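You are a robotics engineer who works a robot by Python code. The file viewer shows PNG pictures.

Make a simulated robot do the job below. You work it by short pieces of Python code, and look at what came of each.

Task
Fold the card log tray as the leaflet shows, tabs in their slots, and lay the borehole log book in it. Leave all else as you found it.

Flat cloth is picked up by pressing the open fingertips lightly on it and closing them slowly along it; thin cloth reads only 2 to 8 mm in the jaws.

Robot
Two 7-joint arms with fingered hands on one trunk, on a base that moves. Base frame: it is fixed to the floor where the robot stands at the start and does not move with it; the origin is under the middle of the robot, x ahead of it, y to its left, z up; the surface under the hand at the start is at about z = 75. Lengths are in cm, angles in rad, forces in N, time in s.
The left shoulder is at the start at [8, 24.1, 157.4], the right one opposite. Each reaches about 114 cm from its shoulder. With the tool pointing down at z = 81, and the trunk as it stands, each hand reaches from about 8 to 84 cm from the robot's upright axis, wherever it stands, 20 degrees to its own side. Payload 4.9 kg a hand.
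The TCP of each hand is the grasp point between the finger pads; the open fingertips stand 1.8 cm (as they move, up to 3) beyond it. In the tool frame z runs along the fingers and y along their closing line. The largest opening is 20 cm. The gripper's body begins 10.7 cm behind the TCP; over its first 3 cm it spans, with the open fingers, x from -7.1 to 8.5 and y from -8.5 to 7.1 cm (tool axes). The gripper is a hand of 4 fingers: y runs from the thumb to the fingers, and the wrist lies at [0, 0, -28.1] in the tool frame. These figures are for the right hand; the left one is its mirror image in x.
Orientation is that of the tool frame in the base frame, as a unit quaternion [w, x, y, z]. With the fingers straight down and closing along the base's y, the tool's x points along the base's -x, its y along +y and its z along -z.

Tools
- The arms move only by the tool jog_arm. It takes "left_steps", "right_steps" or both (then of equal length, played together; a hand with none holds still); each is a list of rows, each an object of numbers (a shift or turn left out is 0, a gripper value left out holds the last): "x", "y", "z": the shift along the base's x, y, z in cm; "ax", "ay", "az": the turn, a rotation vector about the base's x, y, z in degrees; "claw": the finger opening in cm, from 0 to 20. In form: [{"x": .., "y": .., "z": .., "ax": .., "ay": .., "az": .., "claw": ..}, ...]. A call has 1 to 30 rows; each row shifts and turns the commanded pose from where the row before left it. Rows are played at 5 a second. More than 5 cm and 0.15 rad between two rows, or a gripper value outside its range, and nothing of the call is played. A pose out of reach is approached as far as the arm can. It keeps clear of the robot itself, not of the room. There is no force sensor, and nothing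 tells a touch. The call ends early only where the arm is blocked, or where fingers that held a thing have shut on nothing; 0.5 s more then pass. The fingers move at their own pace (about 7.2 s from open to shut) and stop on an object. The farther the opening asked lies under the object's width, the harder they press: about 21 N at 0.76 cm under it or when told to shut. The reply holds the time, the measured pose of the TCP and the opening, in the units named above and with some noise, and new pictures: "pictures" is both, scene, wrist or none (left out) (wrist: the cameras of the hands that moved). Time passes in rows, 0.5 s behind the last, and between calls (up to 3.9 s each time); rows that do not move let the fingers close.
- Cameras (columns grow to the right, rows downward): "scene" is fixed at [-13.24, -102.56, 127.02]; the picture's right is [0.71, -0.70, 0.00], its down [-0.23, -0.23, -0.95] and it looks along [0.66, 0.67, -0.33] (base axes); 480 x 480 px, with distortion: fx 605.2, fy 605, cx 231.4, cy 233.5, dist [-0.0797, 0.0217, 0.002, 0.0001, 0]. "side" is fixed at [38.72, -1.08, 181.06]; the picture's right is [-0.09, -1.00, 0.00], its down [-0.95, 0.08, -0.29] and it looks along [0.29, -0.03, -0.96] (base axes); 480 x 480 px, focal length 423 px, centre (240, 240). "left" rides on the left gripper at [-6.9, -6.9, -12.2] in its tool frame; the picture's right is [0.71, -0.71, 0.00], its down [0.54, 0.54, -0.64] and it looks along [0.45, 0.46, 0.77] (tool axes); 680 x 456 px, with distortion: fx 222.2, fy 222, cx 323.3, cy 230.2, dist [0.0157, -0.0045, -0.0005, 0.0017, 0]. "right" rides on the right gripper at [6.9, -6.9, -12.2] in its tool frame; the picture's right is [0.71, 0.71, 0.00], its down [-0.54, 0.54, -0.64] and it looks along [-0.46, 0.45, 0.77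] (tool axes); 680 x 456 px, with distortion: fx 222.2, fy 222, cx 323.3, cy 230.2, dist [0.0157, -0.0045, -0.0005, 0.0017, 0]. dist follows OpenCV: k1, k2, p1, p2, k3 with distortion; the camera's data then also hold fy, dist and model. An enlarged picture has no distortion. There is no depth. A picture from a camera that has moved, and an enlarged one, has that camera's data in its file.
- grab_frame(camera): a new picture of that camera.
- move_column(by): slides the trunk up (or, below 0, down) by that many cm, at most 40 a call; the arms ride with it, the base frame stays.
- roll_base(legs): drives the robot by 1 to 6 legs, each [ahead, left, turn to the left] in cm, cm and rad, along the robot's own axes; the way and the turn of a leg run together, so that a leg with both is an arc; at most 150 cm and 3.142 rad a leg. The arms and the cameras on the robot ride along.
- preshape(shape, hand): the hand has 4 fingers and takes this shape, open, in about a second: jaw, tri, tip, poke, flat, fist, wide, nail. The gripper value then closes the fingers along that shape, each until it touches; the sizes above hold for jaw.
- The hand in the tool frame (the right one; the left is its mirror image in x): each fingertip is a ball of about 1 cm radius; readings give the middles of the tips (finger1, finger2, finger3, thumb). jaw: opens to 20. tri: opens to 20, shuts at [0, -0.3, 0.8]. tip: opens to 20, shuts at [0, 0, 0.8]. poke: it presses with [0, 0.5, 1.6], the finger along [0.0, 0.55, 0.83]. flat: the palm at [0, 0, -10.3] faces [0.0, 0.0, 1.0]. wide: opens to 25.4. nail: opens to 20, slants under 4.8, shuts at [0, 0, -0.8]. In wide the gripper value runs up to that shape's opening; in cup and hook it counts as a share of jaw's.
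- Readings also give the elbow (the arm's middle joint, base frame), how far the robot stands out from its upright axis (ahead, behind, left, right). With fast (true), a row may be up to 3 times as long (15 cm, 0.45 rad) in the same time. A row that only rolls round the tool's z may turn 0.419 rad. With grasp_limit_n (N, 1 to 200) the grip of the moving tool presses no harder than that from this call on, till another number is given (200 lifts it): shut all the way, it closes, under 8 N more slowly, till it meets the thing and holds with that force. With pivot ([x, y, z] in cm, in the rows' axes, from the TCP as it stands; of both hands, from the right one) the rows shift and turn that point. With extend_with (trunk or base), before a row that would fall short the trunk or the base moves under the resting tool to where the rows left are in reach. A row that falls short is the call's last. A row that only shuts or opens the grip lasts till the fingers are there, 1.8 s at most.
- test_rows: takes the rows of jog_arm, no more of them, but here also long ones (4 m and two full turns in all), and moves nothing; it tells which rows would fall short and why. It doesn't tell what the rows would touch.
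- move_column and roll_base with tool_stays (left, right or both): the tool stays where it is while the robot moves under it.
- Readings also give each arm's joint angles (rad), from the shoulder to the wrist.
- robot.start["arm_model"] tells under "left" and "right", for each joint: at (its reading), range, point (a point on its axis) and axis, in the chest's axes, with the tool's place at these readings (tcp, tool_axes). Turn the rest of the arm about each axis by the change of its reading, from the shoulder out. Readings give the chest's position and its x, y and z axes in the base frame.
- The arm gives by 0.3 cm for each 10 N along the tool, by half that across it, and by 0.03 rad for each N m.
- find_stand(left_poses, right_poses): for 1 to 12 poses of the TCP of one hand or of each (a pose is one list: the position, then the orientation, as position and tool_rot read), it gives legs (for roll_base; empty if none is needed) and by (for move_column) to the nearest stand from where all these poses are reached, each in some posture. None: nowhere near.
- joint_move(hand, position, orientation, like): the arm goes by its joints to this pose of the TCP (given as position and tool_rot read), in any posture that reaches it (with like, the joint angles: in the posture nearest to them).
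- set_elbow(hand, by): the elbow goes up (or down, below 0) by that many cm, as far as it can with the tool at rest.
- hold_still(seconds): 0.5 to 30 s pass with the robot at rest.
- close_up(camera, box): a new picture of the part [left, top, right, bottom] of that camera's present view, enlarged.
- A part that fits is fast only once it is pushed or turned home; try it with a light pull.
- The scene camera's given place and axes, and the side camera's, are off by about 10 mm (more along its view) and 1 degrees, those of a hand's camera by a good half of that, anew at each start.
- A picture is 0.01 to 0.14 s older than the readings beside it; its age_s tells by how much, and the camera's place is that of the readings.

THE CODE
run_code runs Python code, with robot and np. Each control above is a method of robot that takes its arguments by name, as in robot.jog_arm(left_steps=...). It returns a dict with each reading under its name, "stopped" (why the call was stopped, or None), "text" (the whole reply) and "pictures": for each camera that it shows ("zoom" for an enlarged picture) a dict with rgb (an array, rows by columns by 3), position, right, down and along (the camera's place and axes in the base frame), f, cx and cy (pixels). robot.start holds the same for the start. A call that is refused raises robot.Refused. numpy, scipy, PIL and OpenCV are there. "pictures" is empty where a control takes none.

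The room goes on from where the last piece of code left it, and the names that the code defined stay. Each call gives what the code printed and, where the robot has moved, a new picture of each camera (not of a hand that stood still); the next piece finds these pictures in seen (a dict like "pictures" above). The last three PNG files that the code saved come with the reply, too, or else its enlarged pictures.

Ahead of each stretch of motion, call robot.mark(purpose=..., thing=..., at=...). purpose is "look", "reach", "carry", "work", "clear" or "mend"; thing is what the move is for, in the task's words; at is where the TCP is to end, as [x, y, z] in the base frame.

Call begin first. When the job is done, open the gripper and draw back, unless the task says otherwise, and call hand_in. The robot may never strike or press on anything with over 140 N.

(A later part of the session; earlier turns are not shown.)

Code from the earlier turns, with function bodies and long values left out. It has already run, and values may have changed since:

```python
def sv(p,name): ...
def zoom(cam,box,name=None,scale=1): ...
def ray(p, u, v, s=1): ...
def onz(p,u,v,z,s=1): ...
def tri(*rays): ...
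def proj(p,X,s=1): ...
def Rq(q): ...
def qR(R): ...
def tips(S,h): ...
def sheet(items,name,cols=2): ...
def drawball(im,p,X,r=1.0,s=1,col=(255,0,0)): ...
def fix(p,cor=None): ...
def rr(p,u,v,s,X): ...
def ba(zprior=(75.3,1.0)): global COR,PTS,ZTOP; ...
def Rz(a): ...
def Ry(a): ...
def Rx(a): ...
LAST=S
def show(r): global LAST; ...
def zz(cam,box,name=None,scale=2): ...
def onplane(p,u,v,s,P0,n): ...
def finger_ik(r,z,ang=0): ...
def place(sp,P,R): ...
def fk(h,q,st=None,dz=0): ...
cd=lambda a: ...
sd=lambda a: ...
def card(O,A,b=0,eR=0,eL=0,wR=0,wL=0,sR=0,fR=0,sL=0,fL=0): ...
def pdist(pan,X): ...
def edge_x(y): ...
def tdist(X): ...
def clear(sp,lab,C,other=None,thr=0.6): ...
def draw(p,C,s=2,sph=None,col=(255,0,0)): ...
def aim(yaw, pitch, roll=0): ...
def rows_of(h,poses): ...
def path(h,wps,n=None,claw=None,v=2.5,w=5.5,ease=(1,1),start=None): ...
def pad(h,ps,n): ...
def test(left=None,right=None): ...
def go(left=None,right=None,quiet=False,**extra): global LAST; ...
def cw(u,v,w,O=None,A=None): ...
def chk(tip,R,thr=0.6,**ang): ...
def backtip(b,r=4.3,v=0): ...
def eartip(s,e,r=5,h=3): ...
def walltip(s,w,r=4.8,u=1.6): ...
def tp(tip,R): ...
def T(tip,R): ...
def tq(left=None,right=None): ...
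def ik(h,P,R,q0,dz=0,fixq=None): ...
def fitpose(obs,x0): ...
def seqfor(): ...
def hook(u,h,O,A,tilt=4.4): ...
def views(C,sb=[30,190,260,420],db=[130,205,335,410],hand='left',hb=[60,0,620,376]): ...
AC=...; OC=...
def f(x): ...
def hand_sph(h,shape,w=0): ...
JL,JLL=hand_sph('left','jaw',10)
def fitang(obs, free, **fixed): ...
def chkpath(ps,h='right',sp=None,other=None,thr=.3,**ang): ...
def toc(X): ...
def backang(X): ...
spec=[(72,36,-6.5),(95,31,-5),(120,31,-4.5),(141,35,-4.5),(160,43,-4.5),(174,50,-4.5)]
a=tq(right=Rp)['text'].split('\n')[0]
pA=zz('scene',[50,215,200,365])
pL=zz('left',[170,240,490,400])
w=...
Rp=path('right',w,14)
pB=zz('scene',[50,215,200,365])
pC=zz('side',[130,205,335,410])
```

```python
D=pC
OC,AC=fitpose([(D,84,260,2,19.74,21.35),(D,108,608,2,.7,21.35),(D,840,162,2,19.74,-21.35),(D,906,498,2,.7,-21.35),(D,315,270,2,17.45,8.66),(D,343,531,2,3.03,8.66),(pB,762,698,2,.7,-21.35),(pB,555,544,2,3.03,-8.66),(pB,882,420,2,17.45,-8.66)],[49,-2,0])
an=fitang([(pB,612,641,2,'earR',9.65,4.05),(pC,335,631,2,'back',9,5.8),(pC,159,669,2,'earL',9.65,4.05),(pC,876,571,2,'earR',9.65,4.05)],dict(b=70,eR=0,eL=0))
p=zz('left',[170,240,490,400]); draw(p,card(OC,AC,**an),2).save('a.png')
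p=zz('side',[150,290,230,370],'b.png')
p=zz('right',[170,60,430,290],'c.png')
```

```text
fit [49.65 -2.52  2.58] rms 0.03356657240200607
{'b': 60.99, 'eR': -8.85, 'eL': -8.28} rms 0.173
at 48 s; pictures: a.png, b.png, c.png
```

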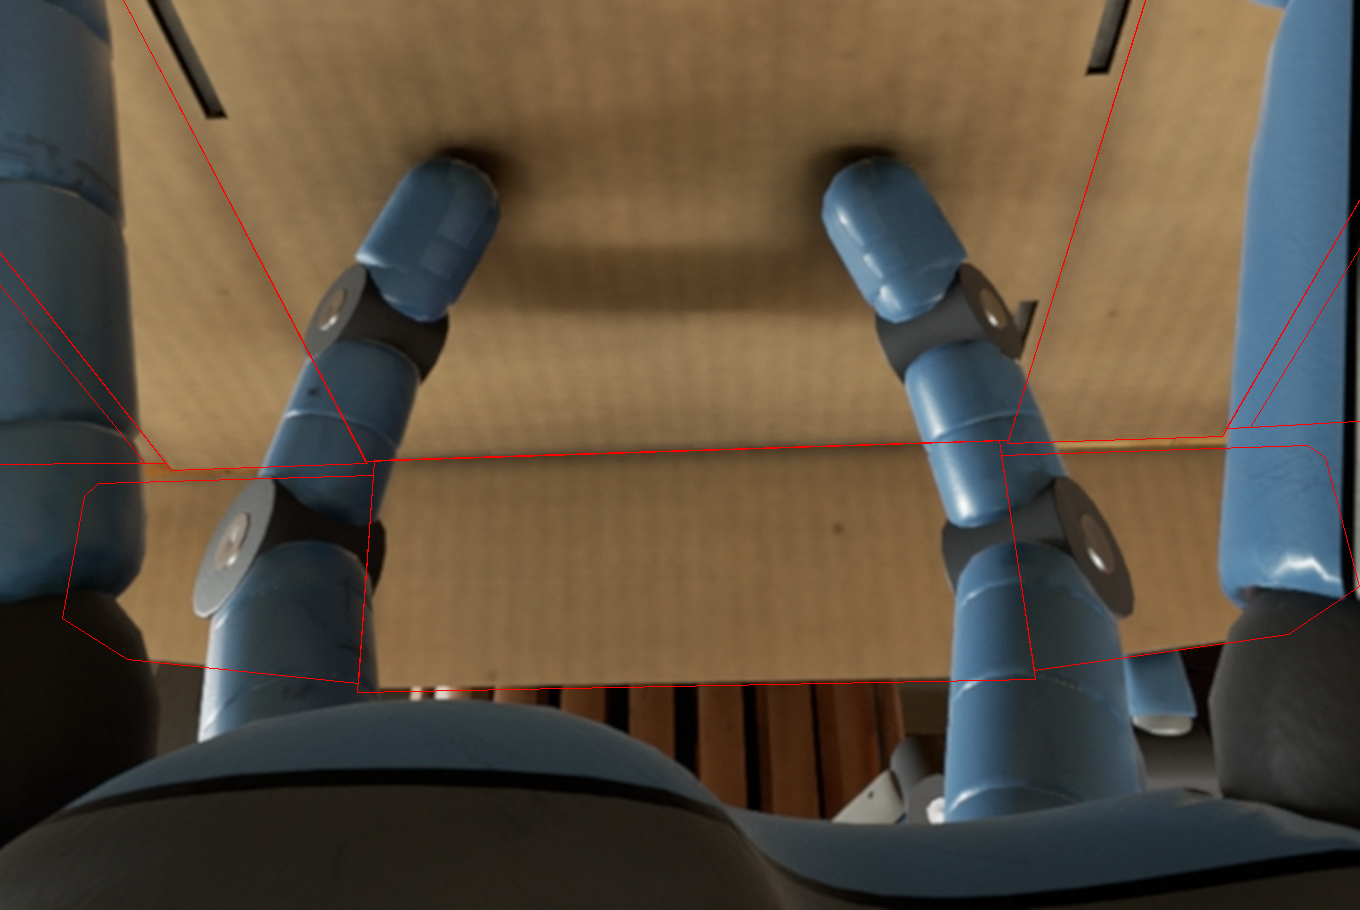

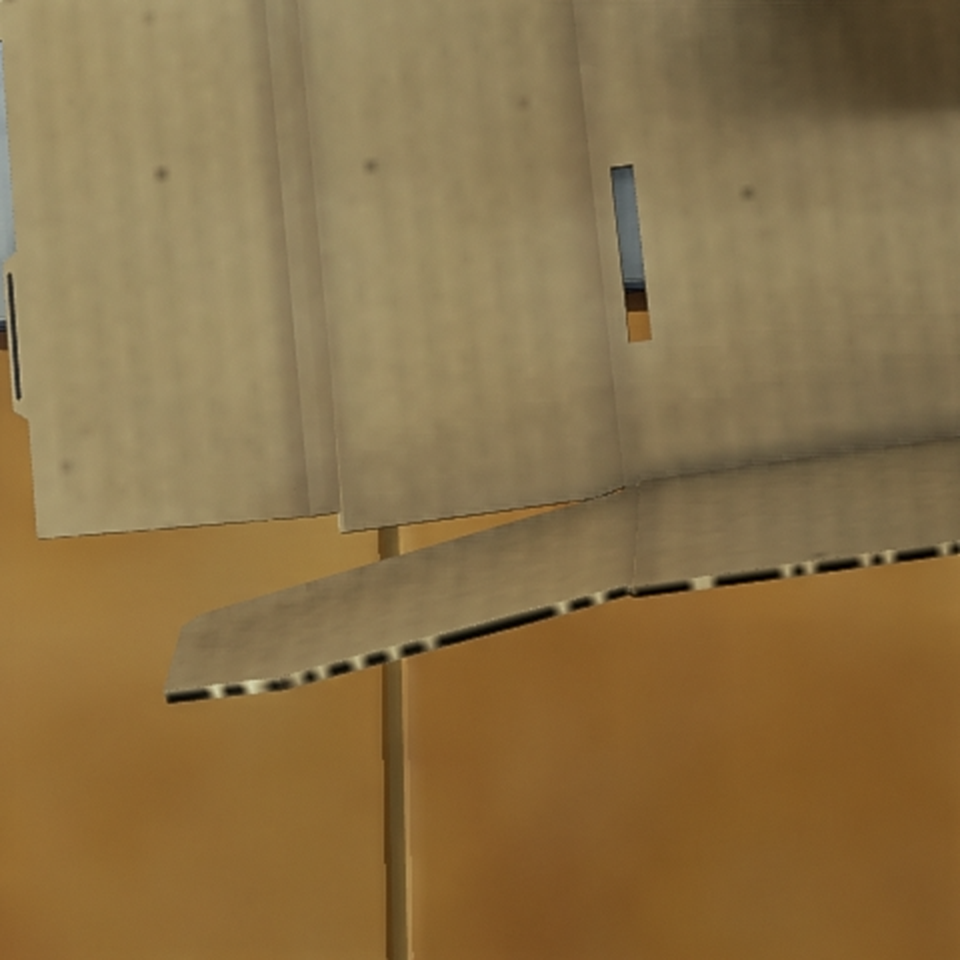

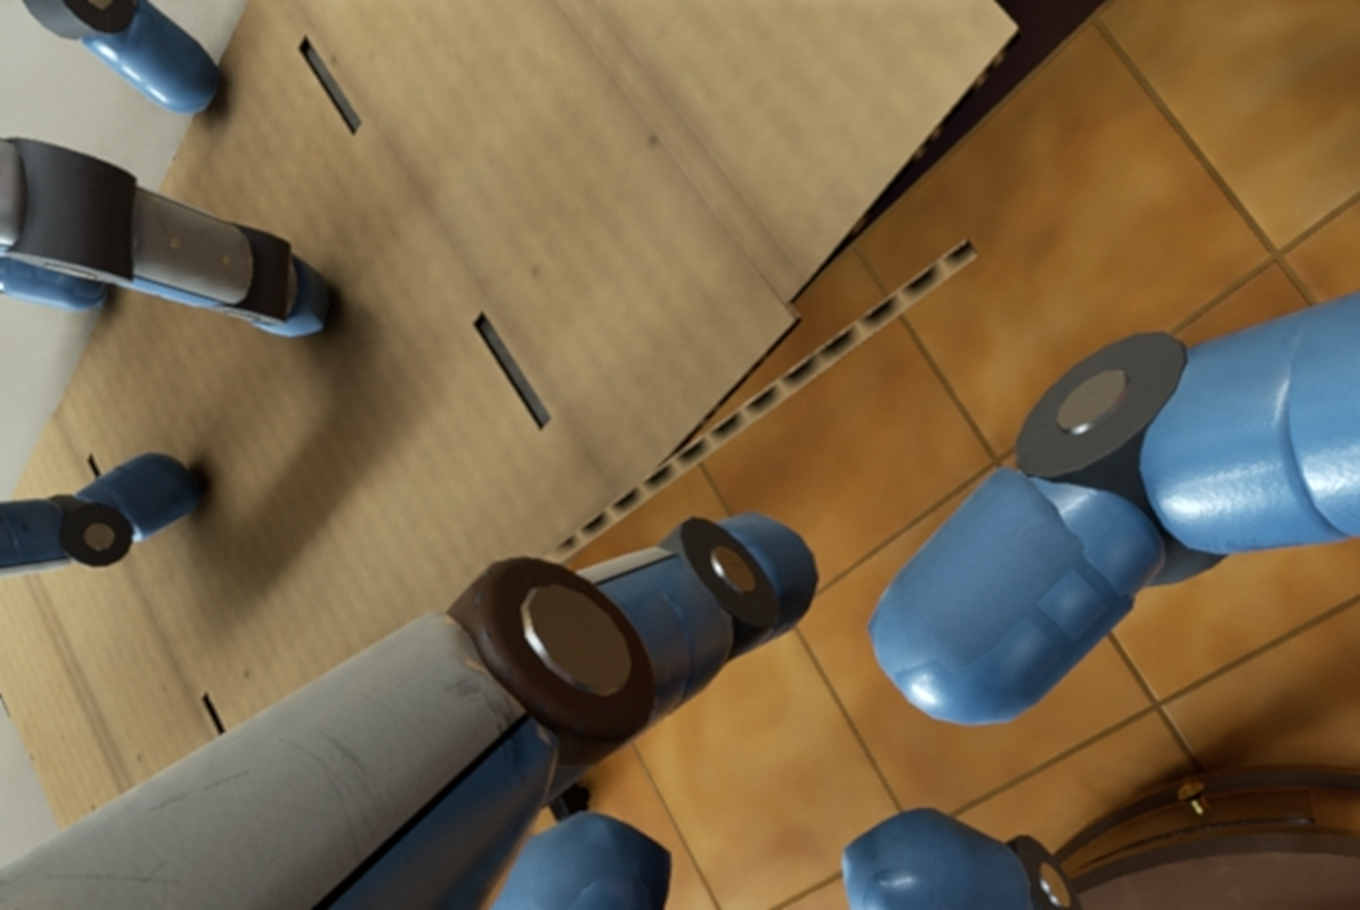

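```python
HOLD=place(JL,np.array(LAST['left_position']),Rq(LAST['left_tool_rot']))
def wallfr(n,v,h,b): return cw(.15-h*cd(b)+n*sd(b),v,.15+h*sd(b)+n*cd(b))
def eartip(s,e,r,h,b): return wallfr(r*sd(e)-1.2*cd(e),s*(9+r*cd(e)+1.2*sd(e)),h,b)
ES=[(-8,4.6,61,40),(25,4.8,64,39),(55,4.8,65,39),(85,4.8,63,39),(110,5.2,58,39),(132,6,53,39),(150,6.6,48,39)]
for s,n in((-1,'R'),(1,'L')):
    for e,r,b,p in ES: print(n,e,toc(eartip(s,e,r,4.1,b)),chk(eartip(s,e,r,4.1,b),aim(AC+(5 if s>0 else 0),p,180),thr=.5,b=b,**{'e'+n:e}))
w=[tp(eartip(s,e,r,4.1,b),aim(AC+(5 if s>0 else 0),p,180)) for s in(-1,1) for e,r,b,p in ES]
print(tq(right=w)['text'].split('\n')[0])
```

```text
R -8 [ -3.44 -13.39   2.85] ['earR/f3.2:-0.16', 'earR/tip3:0.16']
R 25 [ -0.8  -13.86   4.25] ['back/f2.2:0.46', 'earR/f3.2:-0.03', 'earR/tip3:0.15']
R 55 [  1.36 -12.74   5.24] ['earR/f3.2:-0.00', 'earR/tip3:0.11']
R 85 [  2.46 -10.61   5.93] ['earR/f3.2:-0.02', 'earR/tip3:0.06']
R 110 [ 2.47 -8.35  6.43] ['back/f1.2:-0.31', 'earR/f1.2:-0.02', 'earR/f3.2:0.01', 'earR/tip3:0.01']
R 132 [ 1.88 -5.88  6.59] ['back/f1.2:-0.08', 'earR/f3.2:0.09', 'earR/tip3:-0.02']
R 150 [ 0.63 -3.88  6.1 ] ['earR/f3.2:0.19', 'earR/tip3:-0.04']
L -8 [-3.44 13.39  2.85] ['earL/f3.2:-0.15', 'earL/tip3:0.16']
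L 25 [-0.8  13.86  4.25] ['back/f0.2:0.11', 'earL/f3.2:-0.05', 'earL/tip3:0.15']
L 55 [ 1.36 12.74  5.24] ['earL/f3.2:-0.03', 'earL/tip3:0.11']
L 85 [ 2.46 10.61  5.93] ['back/f1.2:0.34', 'back/tip1:0.47', 'earL/f1.2:0.42', 'earL/f3.2:-0.05', 'earL/tip3:0.05']
L 110 [2.47 8.35 6.43] ['back/f1.2:-0.33', 'earL/f1.2:0.32', 'earL/f3.2:-0.02', 'earL/tip3:0.00']
L 132 [1.88 5.88 6.59] ['back/f1.2:-0.10', 'earL/f3.2:0.07', 'earL/tip3:-0.03']
L 150 [0.63 3.88 6.1 ] ['earL/f3.2:0.17', 'earL/tip3:-0.05']
every row is in reach
at 48 s; pictures: scene, side
```

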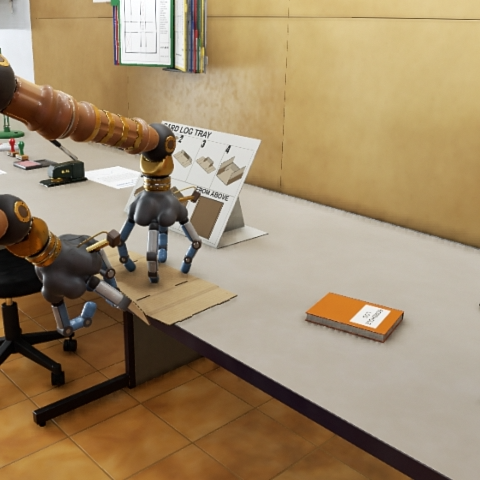

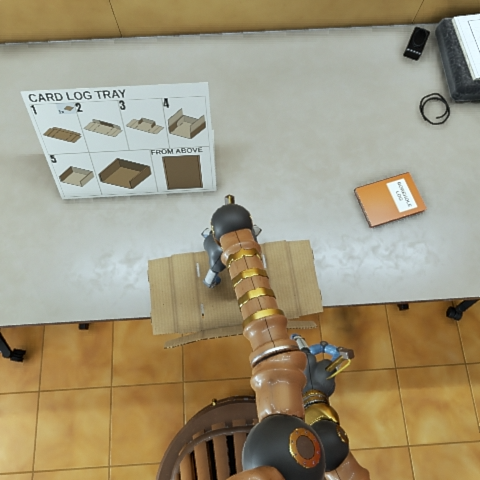

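```python
ES=[(-6,4.6,61,44),(25,4.8,64,43),(55,5,65,43),(85,5.2,63,43),(110,5.7,58,43),(132,6.3,54,43),(150,6.6,49,43)]
Rp=path('right',[tp(eartip(-1,e,r,4.1,b),aim(AC,p,180)) for e,r,b,p in ES],16)
robot.mark(purpose='work',thing='card log tray: fold the right ear in',at=Rp[-1][0].round(1).tolist())
go(right=Rp)
C=card(OC,AC,b=49,eR=150,eL=-8)
pA=zz('scene',[50,215,200,365]); draw(pA,C,2).save('a.png')
pL=zz('left',[170,240,490,400]); draw(pL,C,2).save('b.png')
pR=zz('right',[170,60,430,290]); draw(pR,C,2).save('c.png')
```

```text
t 51.3 stopped None
left [65.72 -2.33 77.18] err [0.02 0.02 0.65] rot [0.07 0.89 0.33] w 9.93 q [-1.124, 0.922, 1.672, 1.183, -0.983, -1.26, 2.14] elb [26.8, -5.86, 120.12]
   tips [[-6.0, 0.05, 0.73], [-0.01, 5.97, 0.85], [5.97, -0.1, 0.78], [-0.05, -5.89, 0.87]]
right [49.87 -6.25 81.57] err [-0.07  0.14 -0.03] rot [ 0.04 -0.    0.18] w 0.02 q [-0.539, -0.414, -0.082, 1.984, 2.585, 0.906, 0.75] elb [-4.36, -30.98, 104.76]
   tips [[3.43, 0.06, -3.85], [0.05, 3.4, -3.84], [-3.4, 0.01, -3.84], [-0.04, 0.0, 0.76]]
at 51 s; pictures: scene, right, side, a.png, b.png, c.png
```

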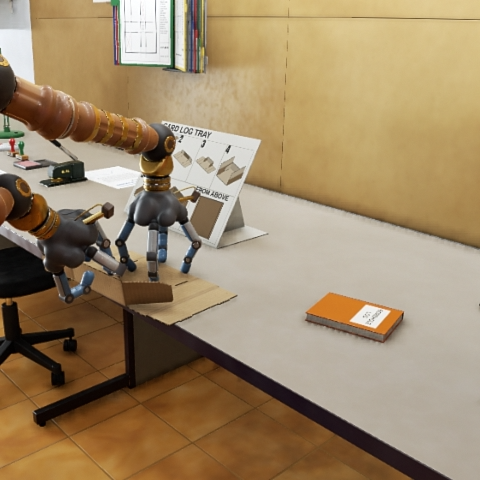

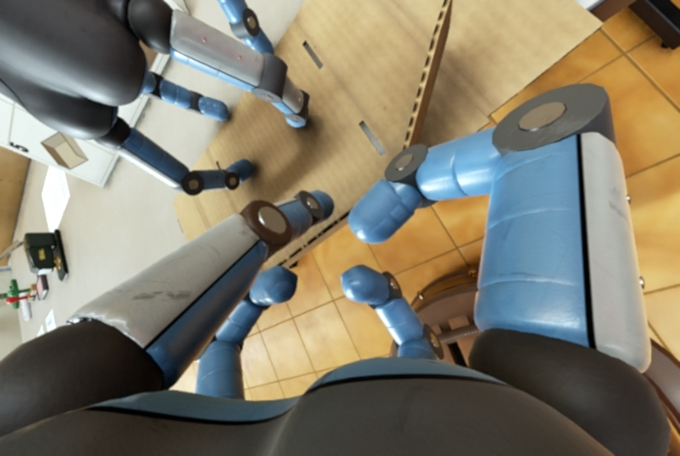

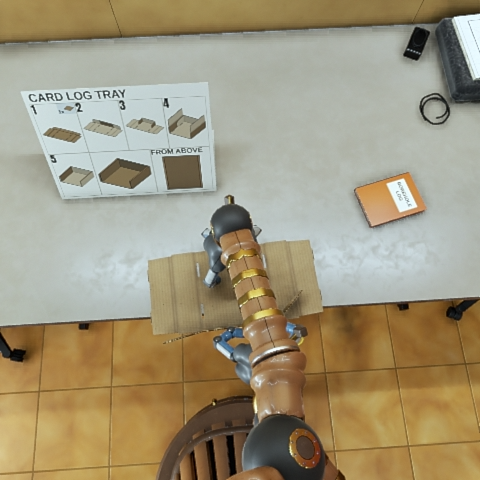

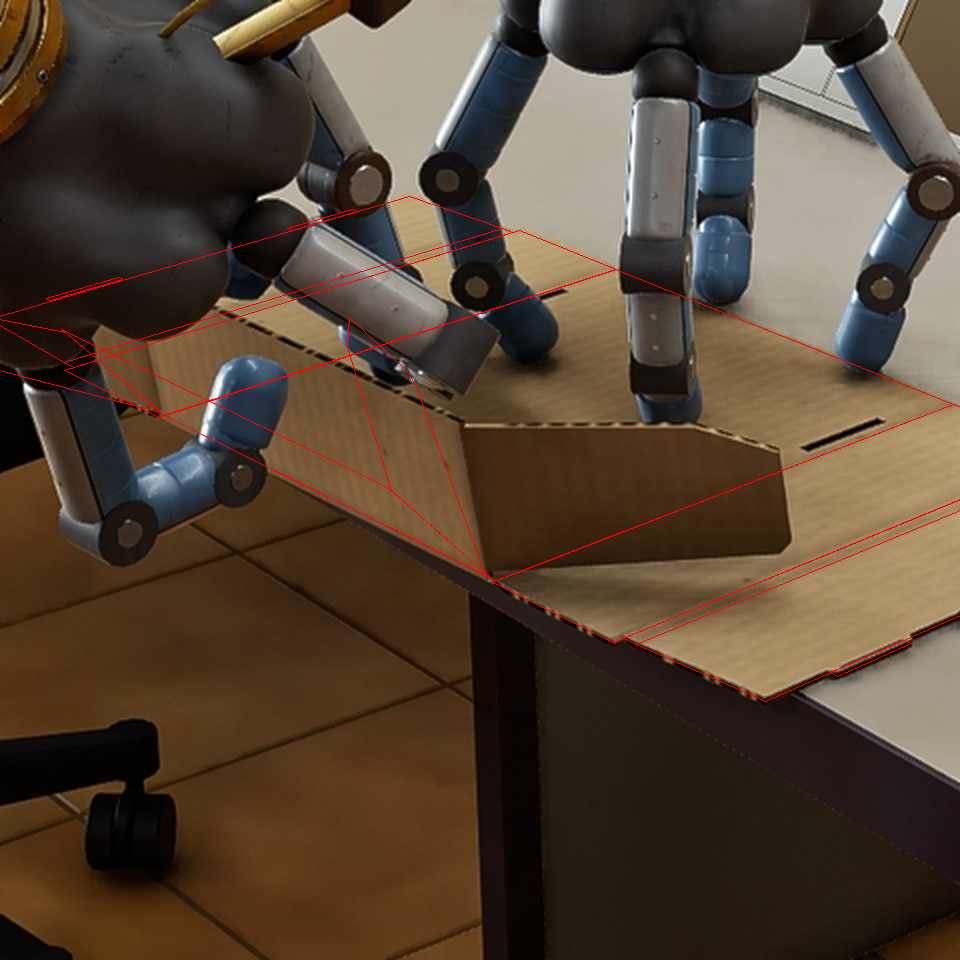

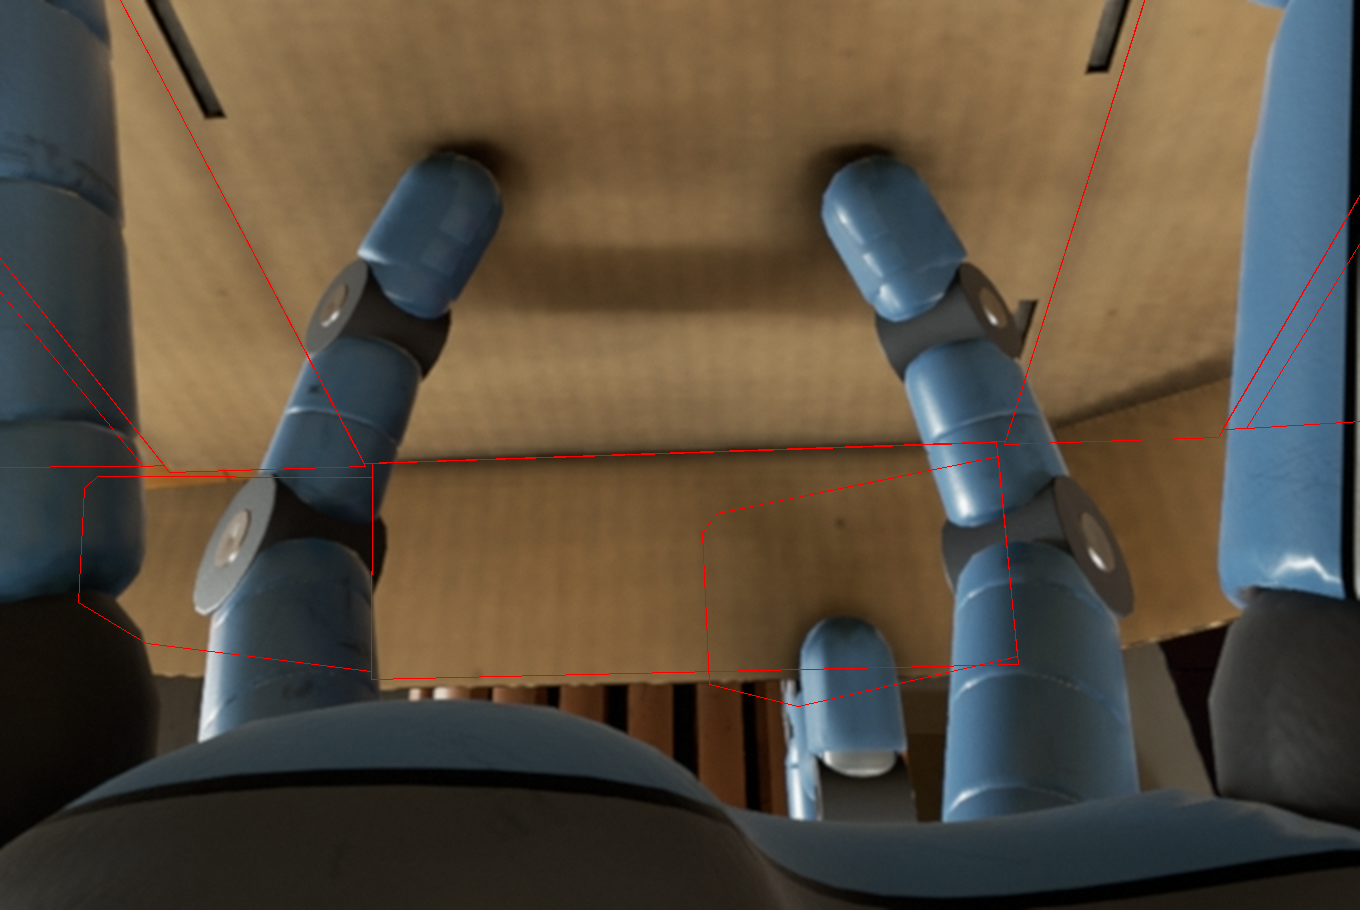

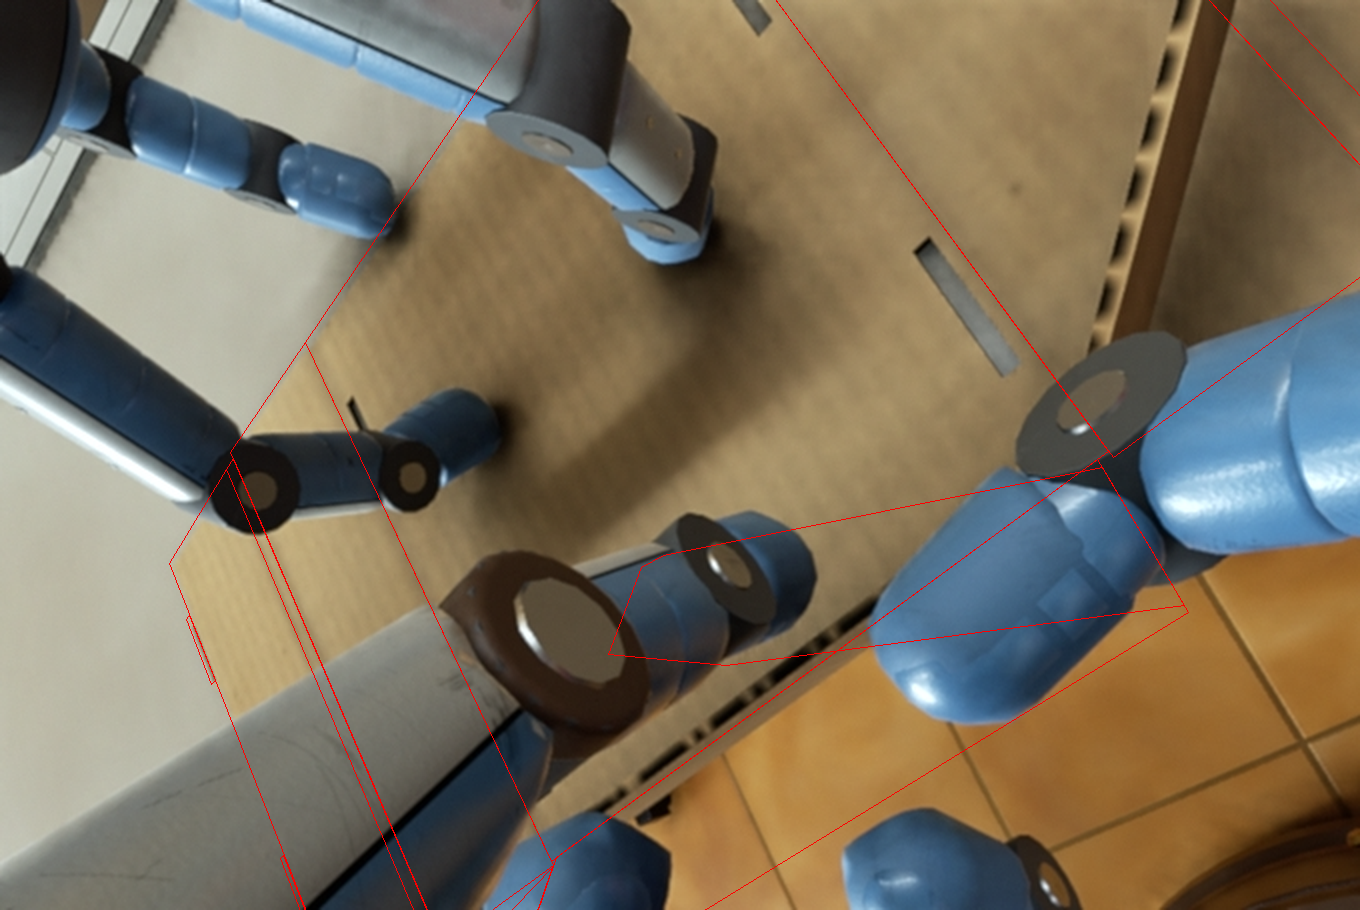

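```python
fitang([(pA,462,421,2,'back',-9,5.8),(pA,781,450,2,'earR',9.65,4.05),(pA,792,540,2,'earR',9.65,.75),(pA,698,425,2,'earR',7.25,5.1)],dict(b=75,eR=50))
r=robot.hold_still(seconds=1.5); print(r['time_s'])
pA2=zz('scene',[50,215,200,365]); draw(pA2,None,2).save('a.png')
pC=zz('side',[130,205,335,410]); draw(pC,None,2).save('c.png')
```

```text
{'b': 81.69, 'eR': 41.72} rms 0.031
52.8
at 53 s; pictures: scene, side, a.png, c.png
```

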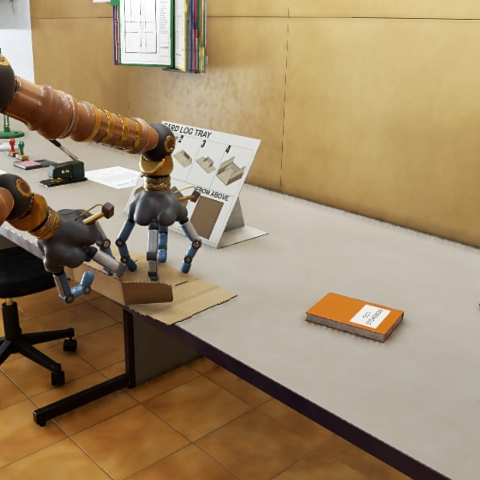

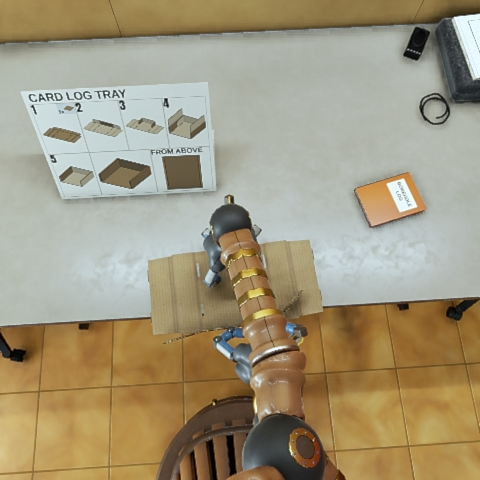

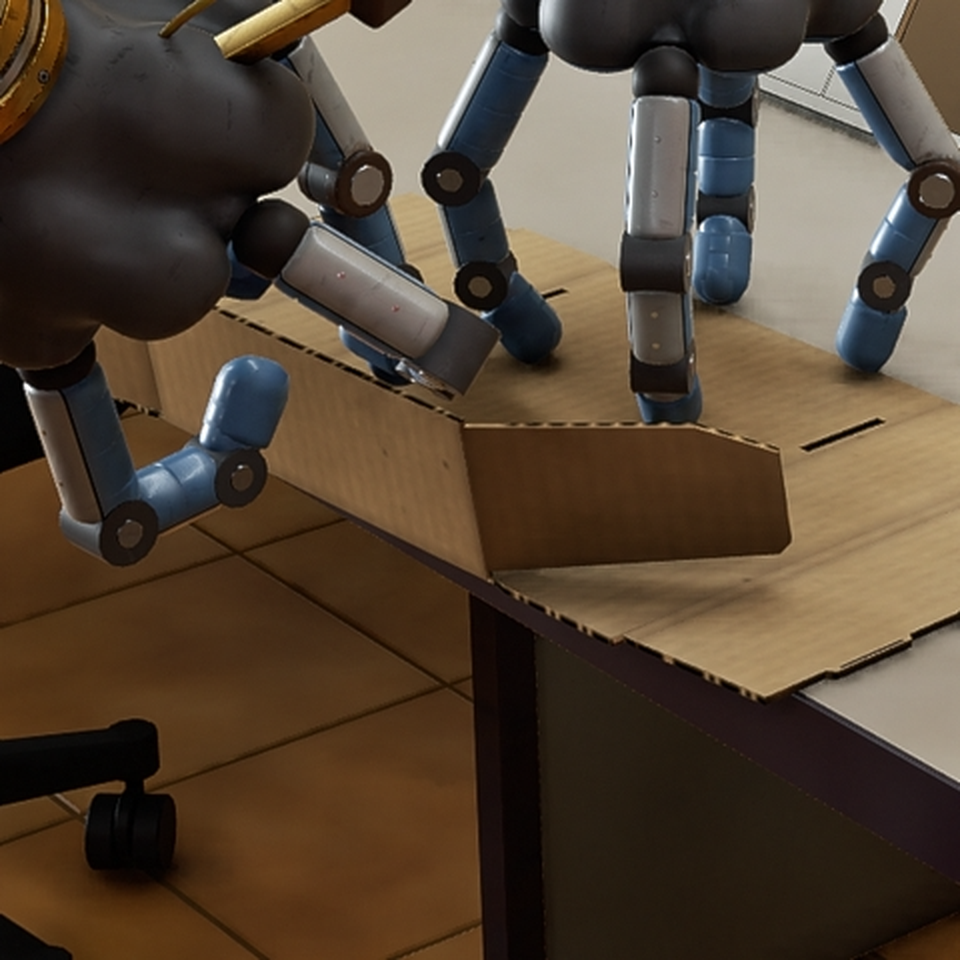

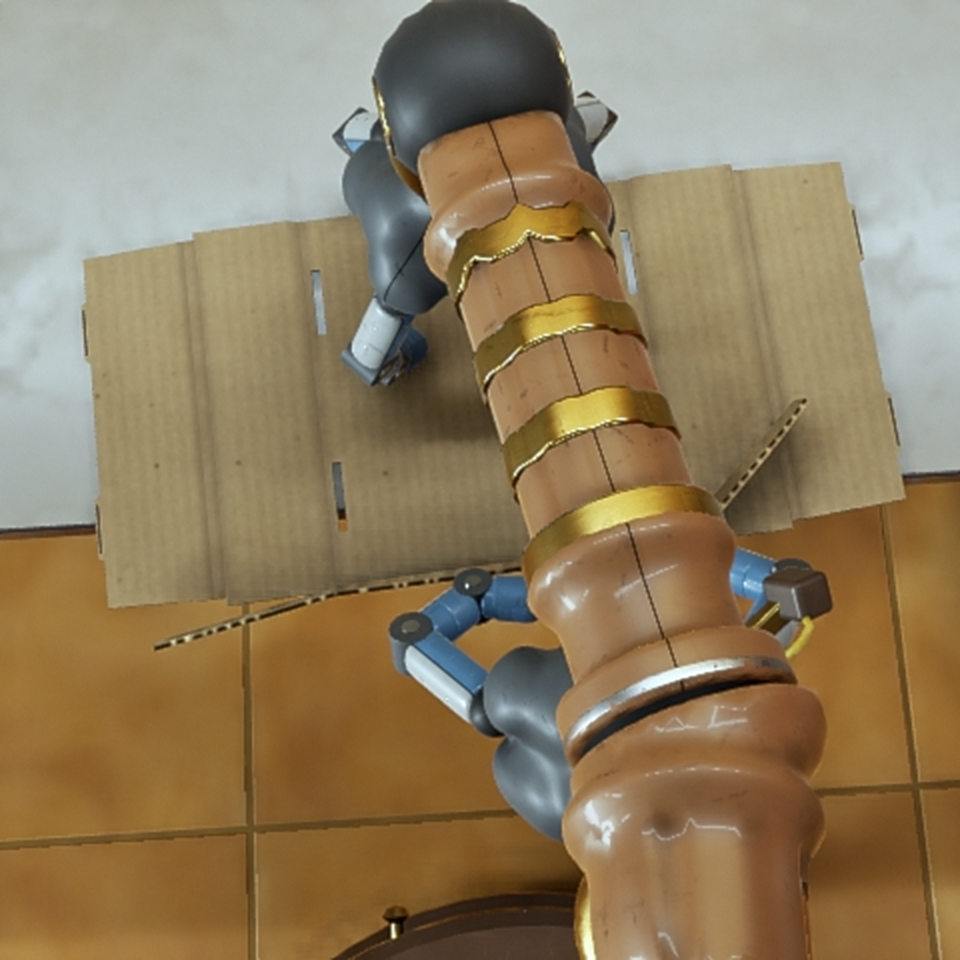

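```python
RE=aim(AC,52,180)
pts=[(0.9,-6,7.5),(0.7,-12.3,7.5),(0.8,-14.2,6),(1.5,-13.9,4.5),(3.3,-12.3,4.4),(4.25,-10,4.4),(4.3,-7,4.4),(4.3,-3.6,4.4)]
Rp=path('right',[tp(cw(*p),RE) for p in pts],24)
for p,e,b in zip(pts,(42,42,42,42,58,90,130,152),(82,82,82,82,87,87,87,87)): print(p,chk(cw(*p),RE,thr=.4,b=b,eR=e,eL=-8))
a=tq(right=Rp)['text'].split('\n')[0]; print(a)
robot.mark(purpose='mend',thing='card log tray: fold the right ear in',at=Rp[-1][0].round(1).tolist())
if a.startswith('every'): go(right=Rp)
C=card(OC,AC,b=87,eR=152,eL=-8)
pA=zz('scene',[50,215,200,365]); draw(pA,C,2).save('a.png')
pL=zz('left',[170,240,490,400]); draw(pL,C,2).save('b.png')
pR=zz('right',[170,60,430,290]); draw(pR,C,2).save('c.png')
```

```text
(0.9, -6, 7.5) []
(0.7, -12.3, 7.5) []
(0.8, -14.2, 6) []
(1.5, -13.9, 4.5) ['back/f2.2:0.19']
(3.3, -12.3, 4.4) ['earR/f3.2:-0.12', 'earR/tip3:-0.08']
(4.25, -10, 4.4) ['back/tip1:0.40', 'earR/f3.2:-0.22', 'earR/tip3:-0.15']
(4.3, -7, 4.4) ['back/tip1:-0.02', 'earR/f3.2:-0.04', 'earR/tip3:0.05']
(4.3, -3.6, 4.4) ['back/tip1:-0.02', 'earR/f3.2:-0.04', 'earR/tip3:0.07']
right hand would fall short: row 9, 10, 11 (row 9: joint 5 at its end (1 is at the shoulder); short by 1.4 cm and 0.017 rad; another posture of the arm reaches the last pose; with extend_with the robot looks for a place from which the rows are in reach)
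at 53 s; pictures: scene, side, a.png, b.png, c.png
```

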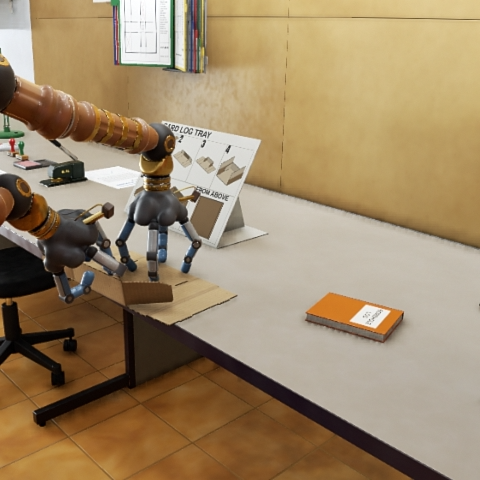

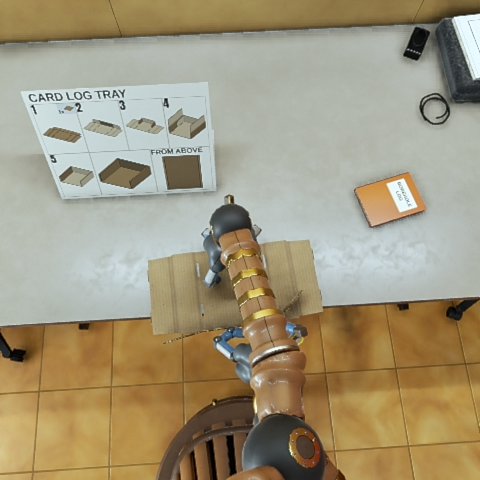

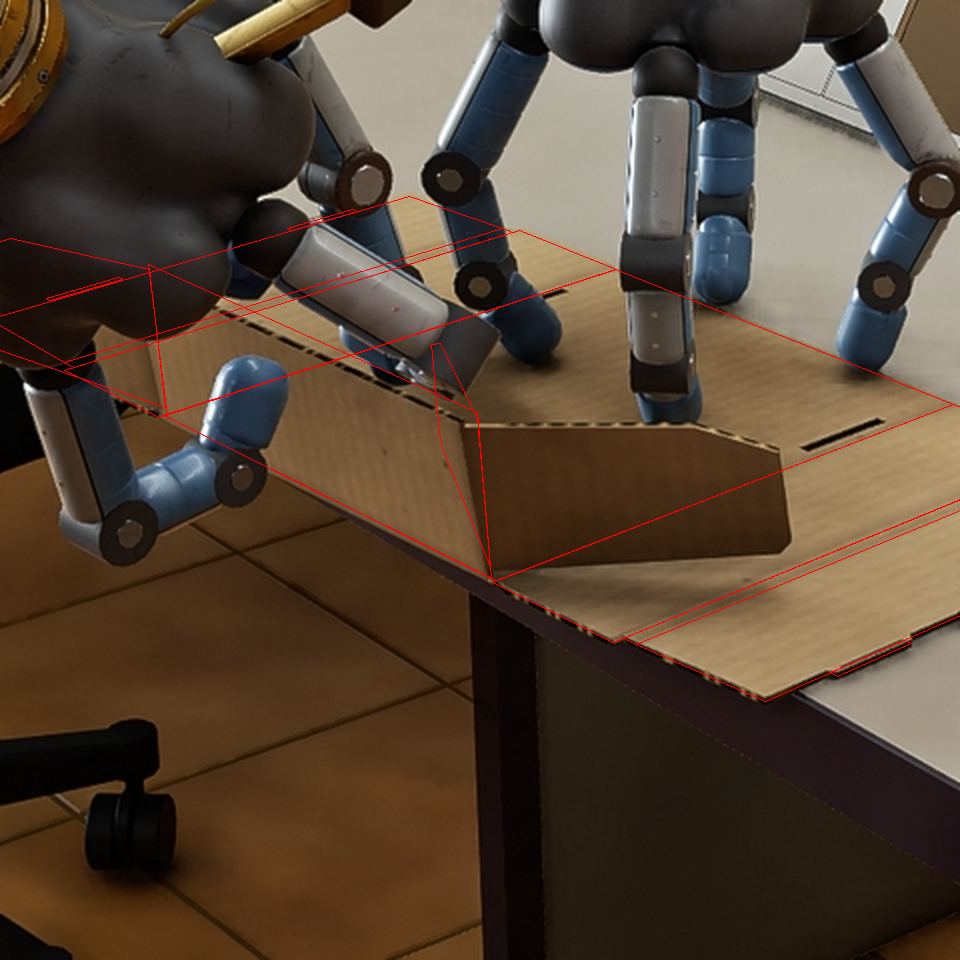

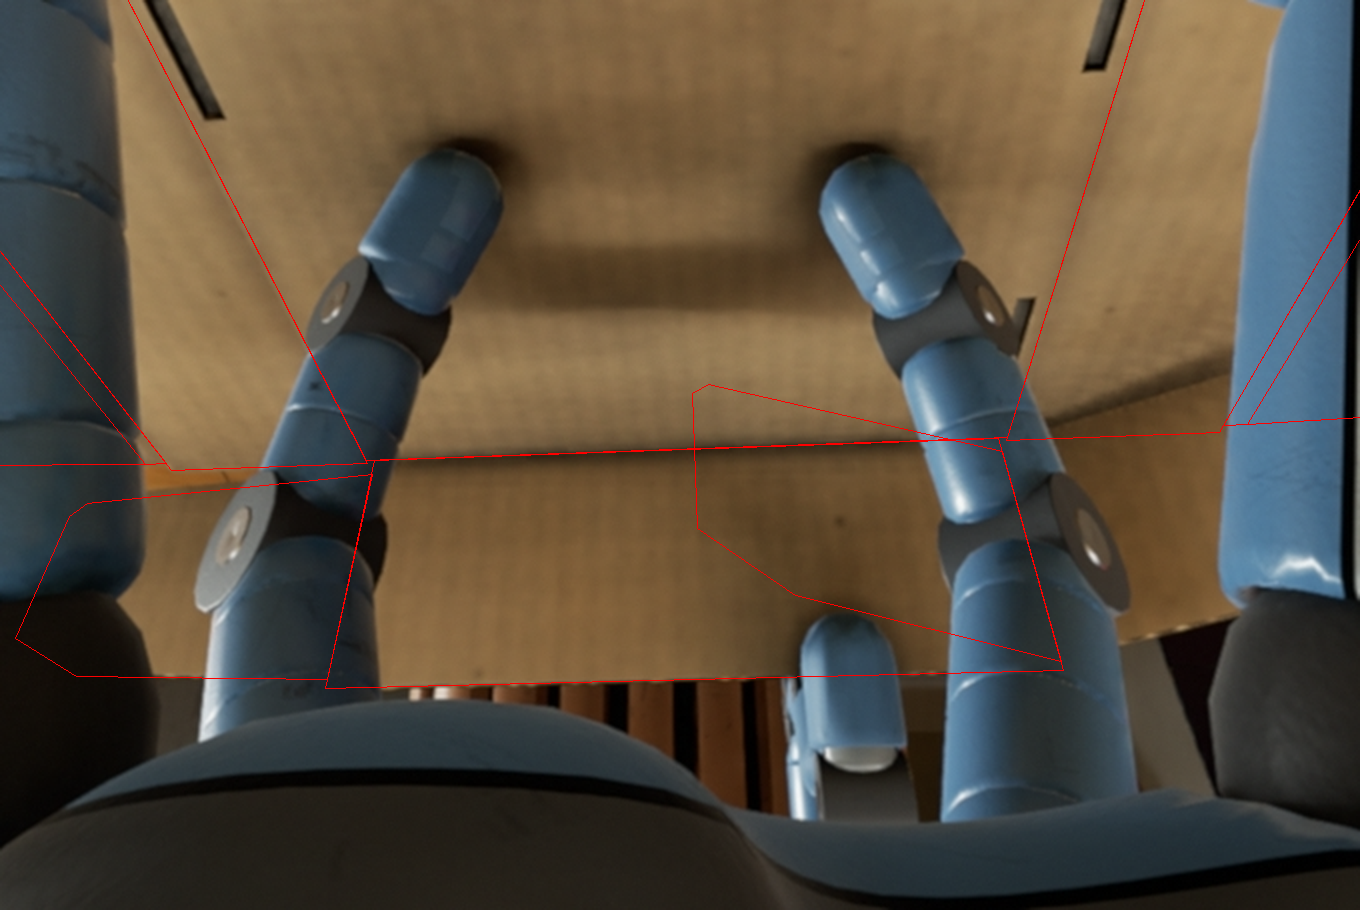

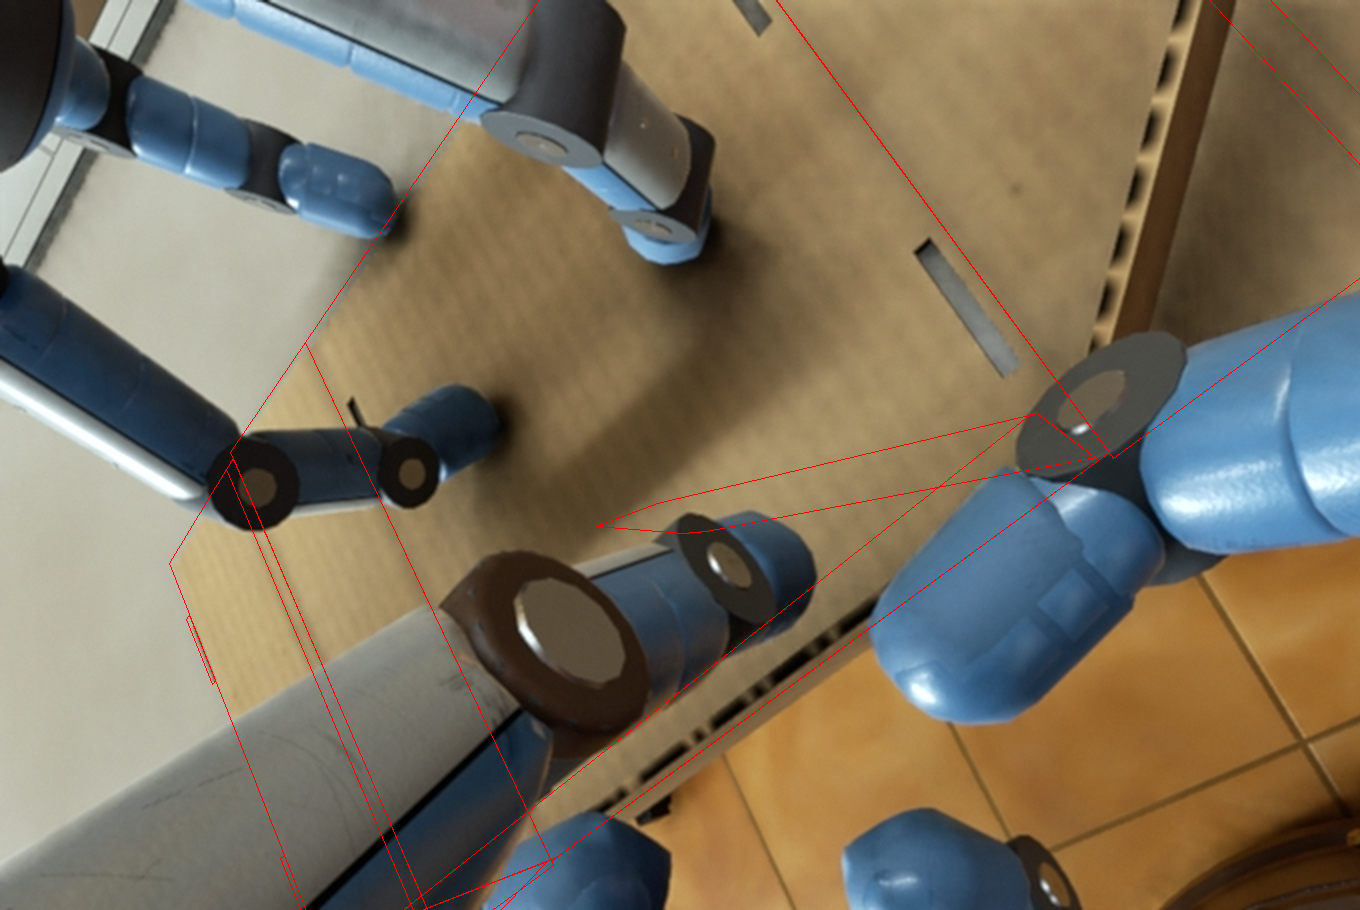

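```python
pts=[(0.9,-6,7.5,-1,45),(0.7,-12.3,7.5,-7,48),(0.8,-14.2,6,-8,49),(1.5,-13.9,4.55,-8,50),(3.3,-12.3,4.45,-5,51),(4.25,-10,4.4,-3,52),(4.3,-7,4.4,0,52),(4.3,-4.2,4.4,1,52)]
Rp=path('right',[tp(cw(*p[:3]),aim(p[3],p[4],180)) for p in pts],24)
for p,e,b in zip(pts,(42,42,42,42,58,90,130,149),(82,82,82,82,87,87,87,87)): print(p,chk(cw(*p[:3]),aim(p[3],p[4],180),thr=.4,b=b,eR=e,eL=-8))
def run(left=None,right=None,**kw):
    n=max(len(left or[]),len(right or[])); k={}
    idx=np.unique(np.round(np.linspace(0,n-1,min(n,30))).astype(int))
    for h,ps in(('left',left),('right',right)):
        if ps: ps=pad(h,ps,n); k[h+'_steps']=rows_of(h,[ps[i] for i in idx])
    a=robot.test_rows(**k)['text']
    if not a.startswith('every'): raise RuntimeError(a)
    return go(left,right,**kw)
run(right=Rp)
C=card(OC,AC,b=87,eR=149,eL=-8)
pA=zz('scene',[50,215,200,365]); draw(pA,C,2).save('a.png')
pL=zz('left',[170,240,490,400]); draw(pL,C,2).save('b.png')
pR=zz('right',[170,60,430,290]); draw(pR,C,2).save('c.png')
```

```text
(0.9, -6, 7.5, -1, 45) []
(0.7, -12.3, 7.5, -7, 48) []
(0.8, -14.2, 6, -8, 49) []
(1.5, -13.9, 4.55, -8, 50) ['back/f2.2:0.36']
(3.3, -12.3, 4.45, -5, 51) ['earR/f3.2:-0.14', 'earR/tip3:-0.09']
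(4.25, -10, 4.4, -3, 52) ['back/tip1:0.09', 'earR/f3.2:-0.24', 'earR/tip1:0.11', 'earR/tip3:-0.16']
(4.3, -7, 4.4, 0, 52) ['back/tip1:-0.03', 'earR/f3.2:-0.05', 'earR/tip3:0.05']
(4.3, -4.2, 4.4, 1, 52) ['back/tip1:-0.02', 'earR/f3.2:-0.08', 'earR/tip3:0.02']
t 58.1 stopped None
left [66.02 -2.12 77.2 ] err [0.32 0.23 0.67] rot [ 0.59  0.85 -0.07] w 9.97 q [-1.124, 0.922, 1.669, 1.185, -0.988, -1.26, 2.133] elb [26.89, -5.78, 120.0]
   tips [[-6.0, 0.05, 0.73], [0.13, 6.02, 0.83], [5.85, -0.21, 0.78], [0.02, -5.98, 0.78]]
right [53.63 -6.69 80.  ] err [ 0.03 -0.16  0.  ] rot [-0.01  0.21  0.02] w 0.02 q [-0.525, -0.283, -0.016, 1.927, 2.782, 1.079, 0.599] elb [0.61, -28.43, 103.27]
   tips [[3.43, 0.06, -3.85], [-0.15, 3.55, -3.92], [-3.4, 0.01, -3.84], [0.0, -0.09, 0.65]]
at 58 s; pictures: scene, right, side, a.png, b.png, c.png
```

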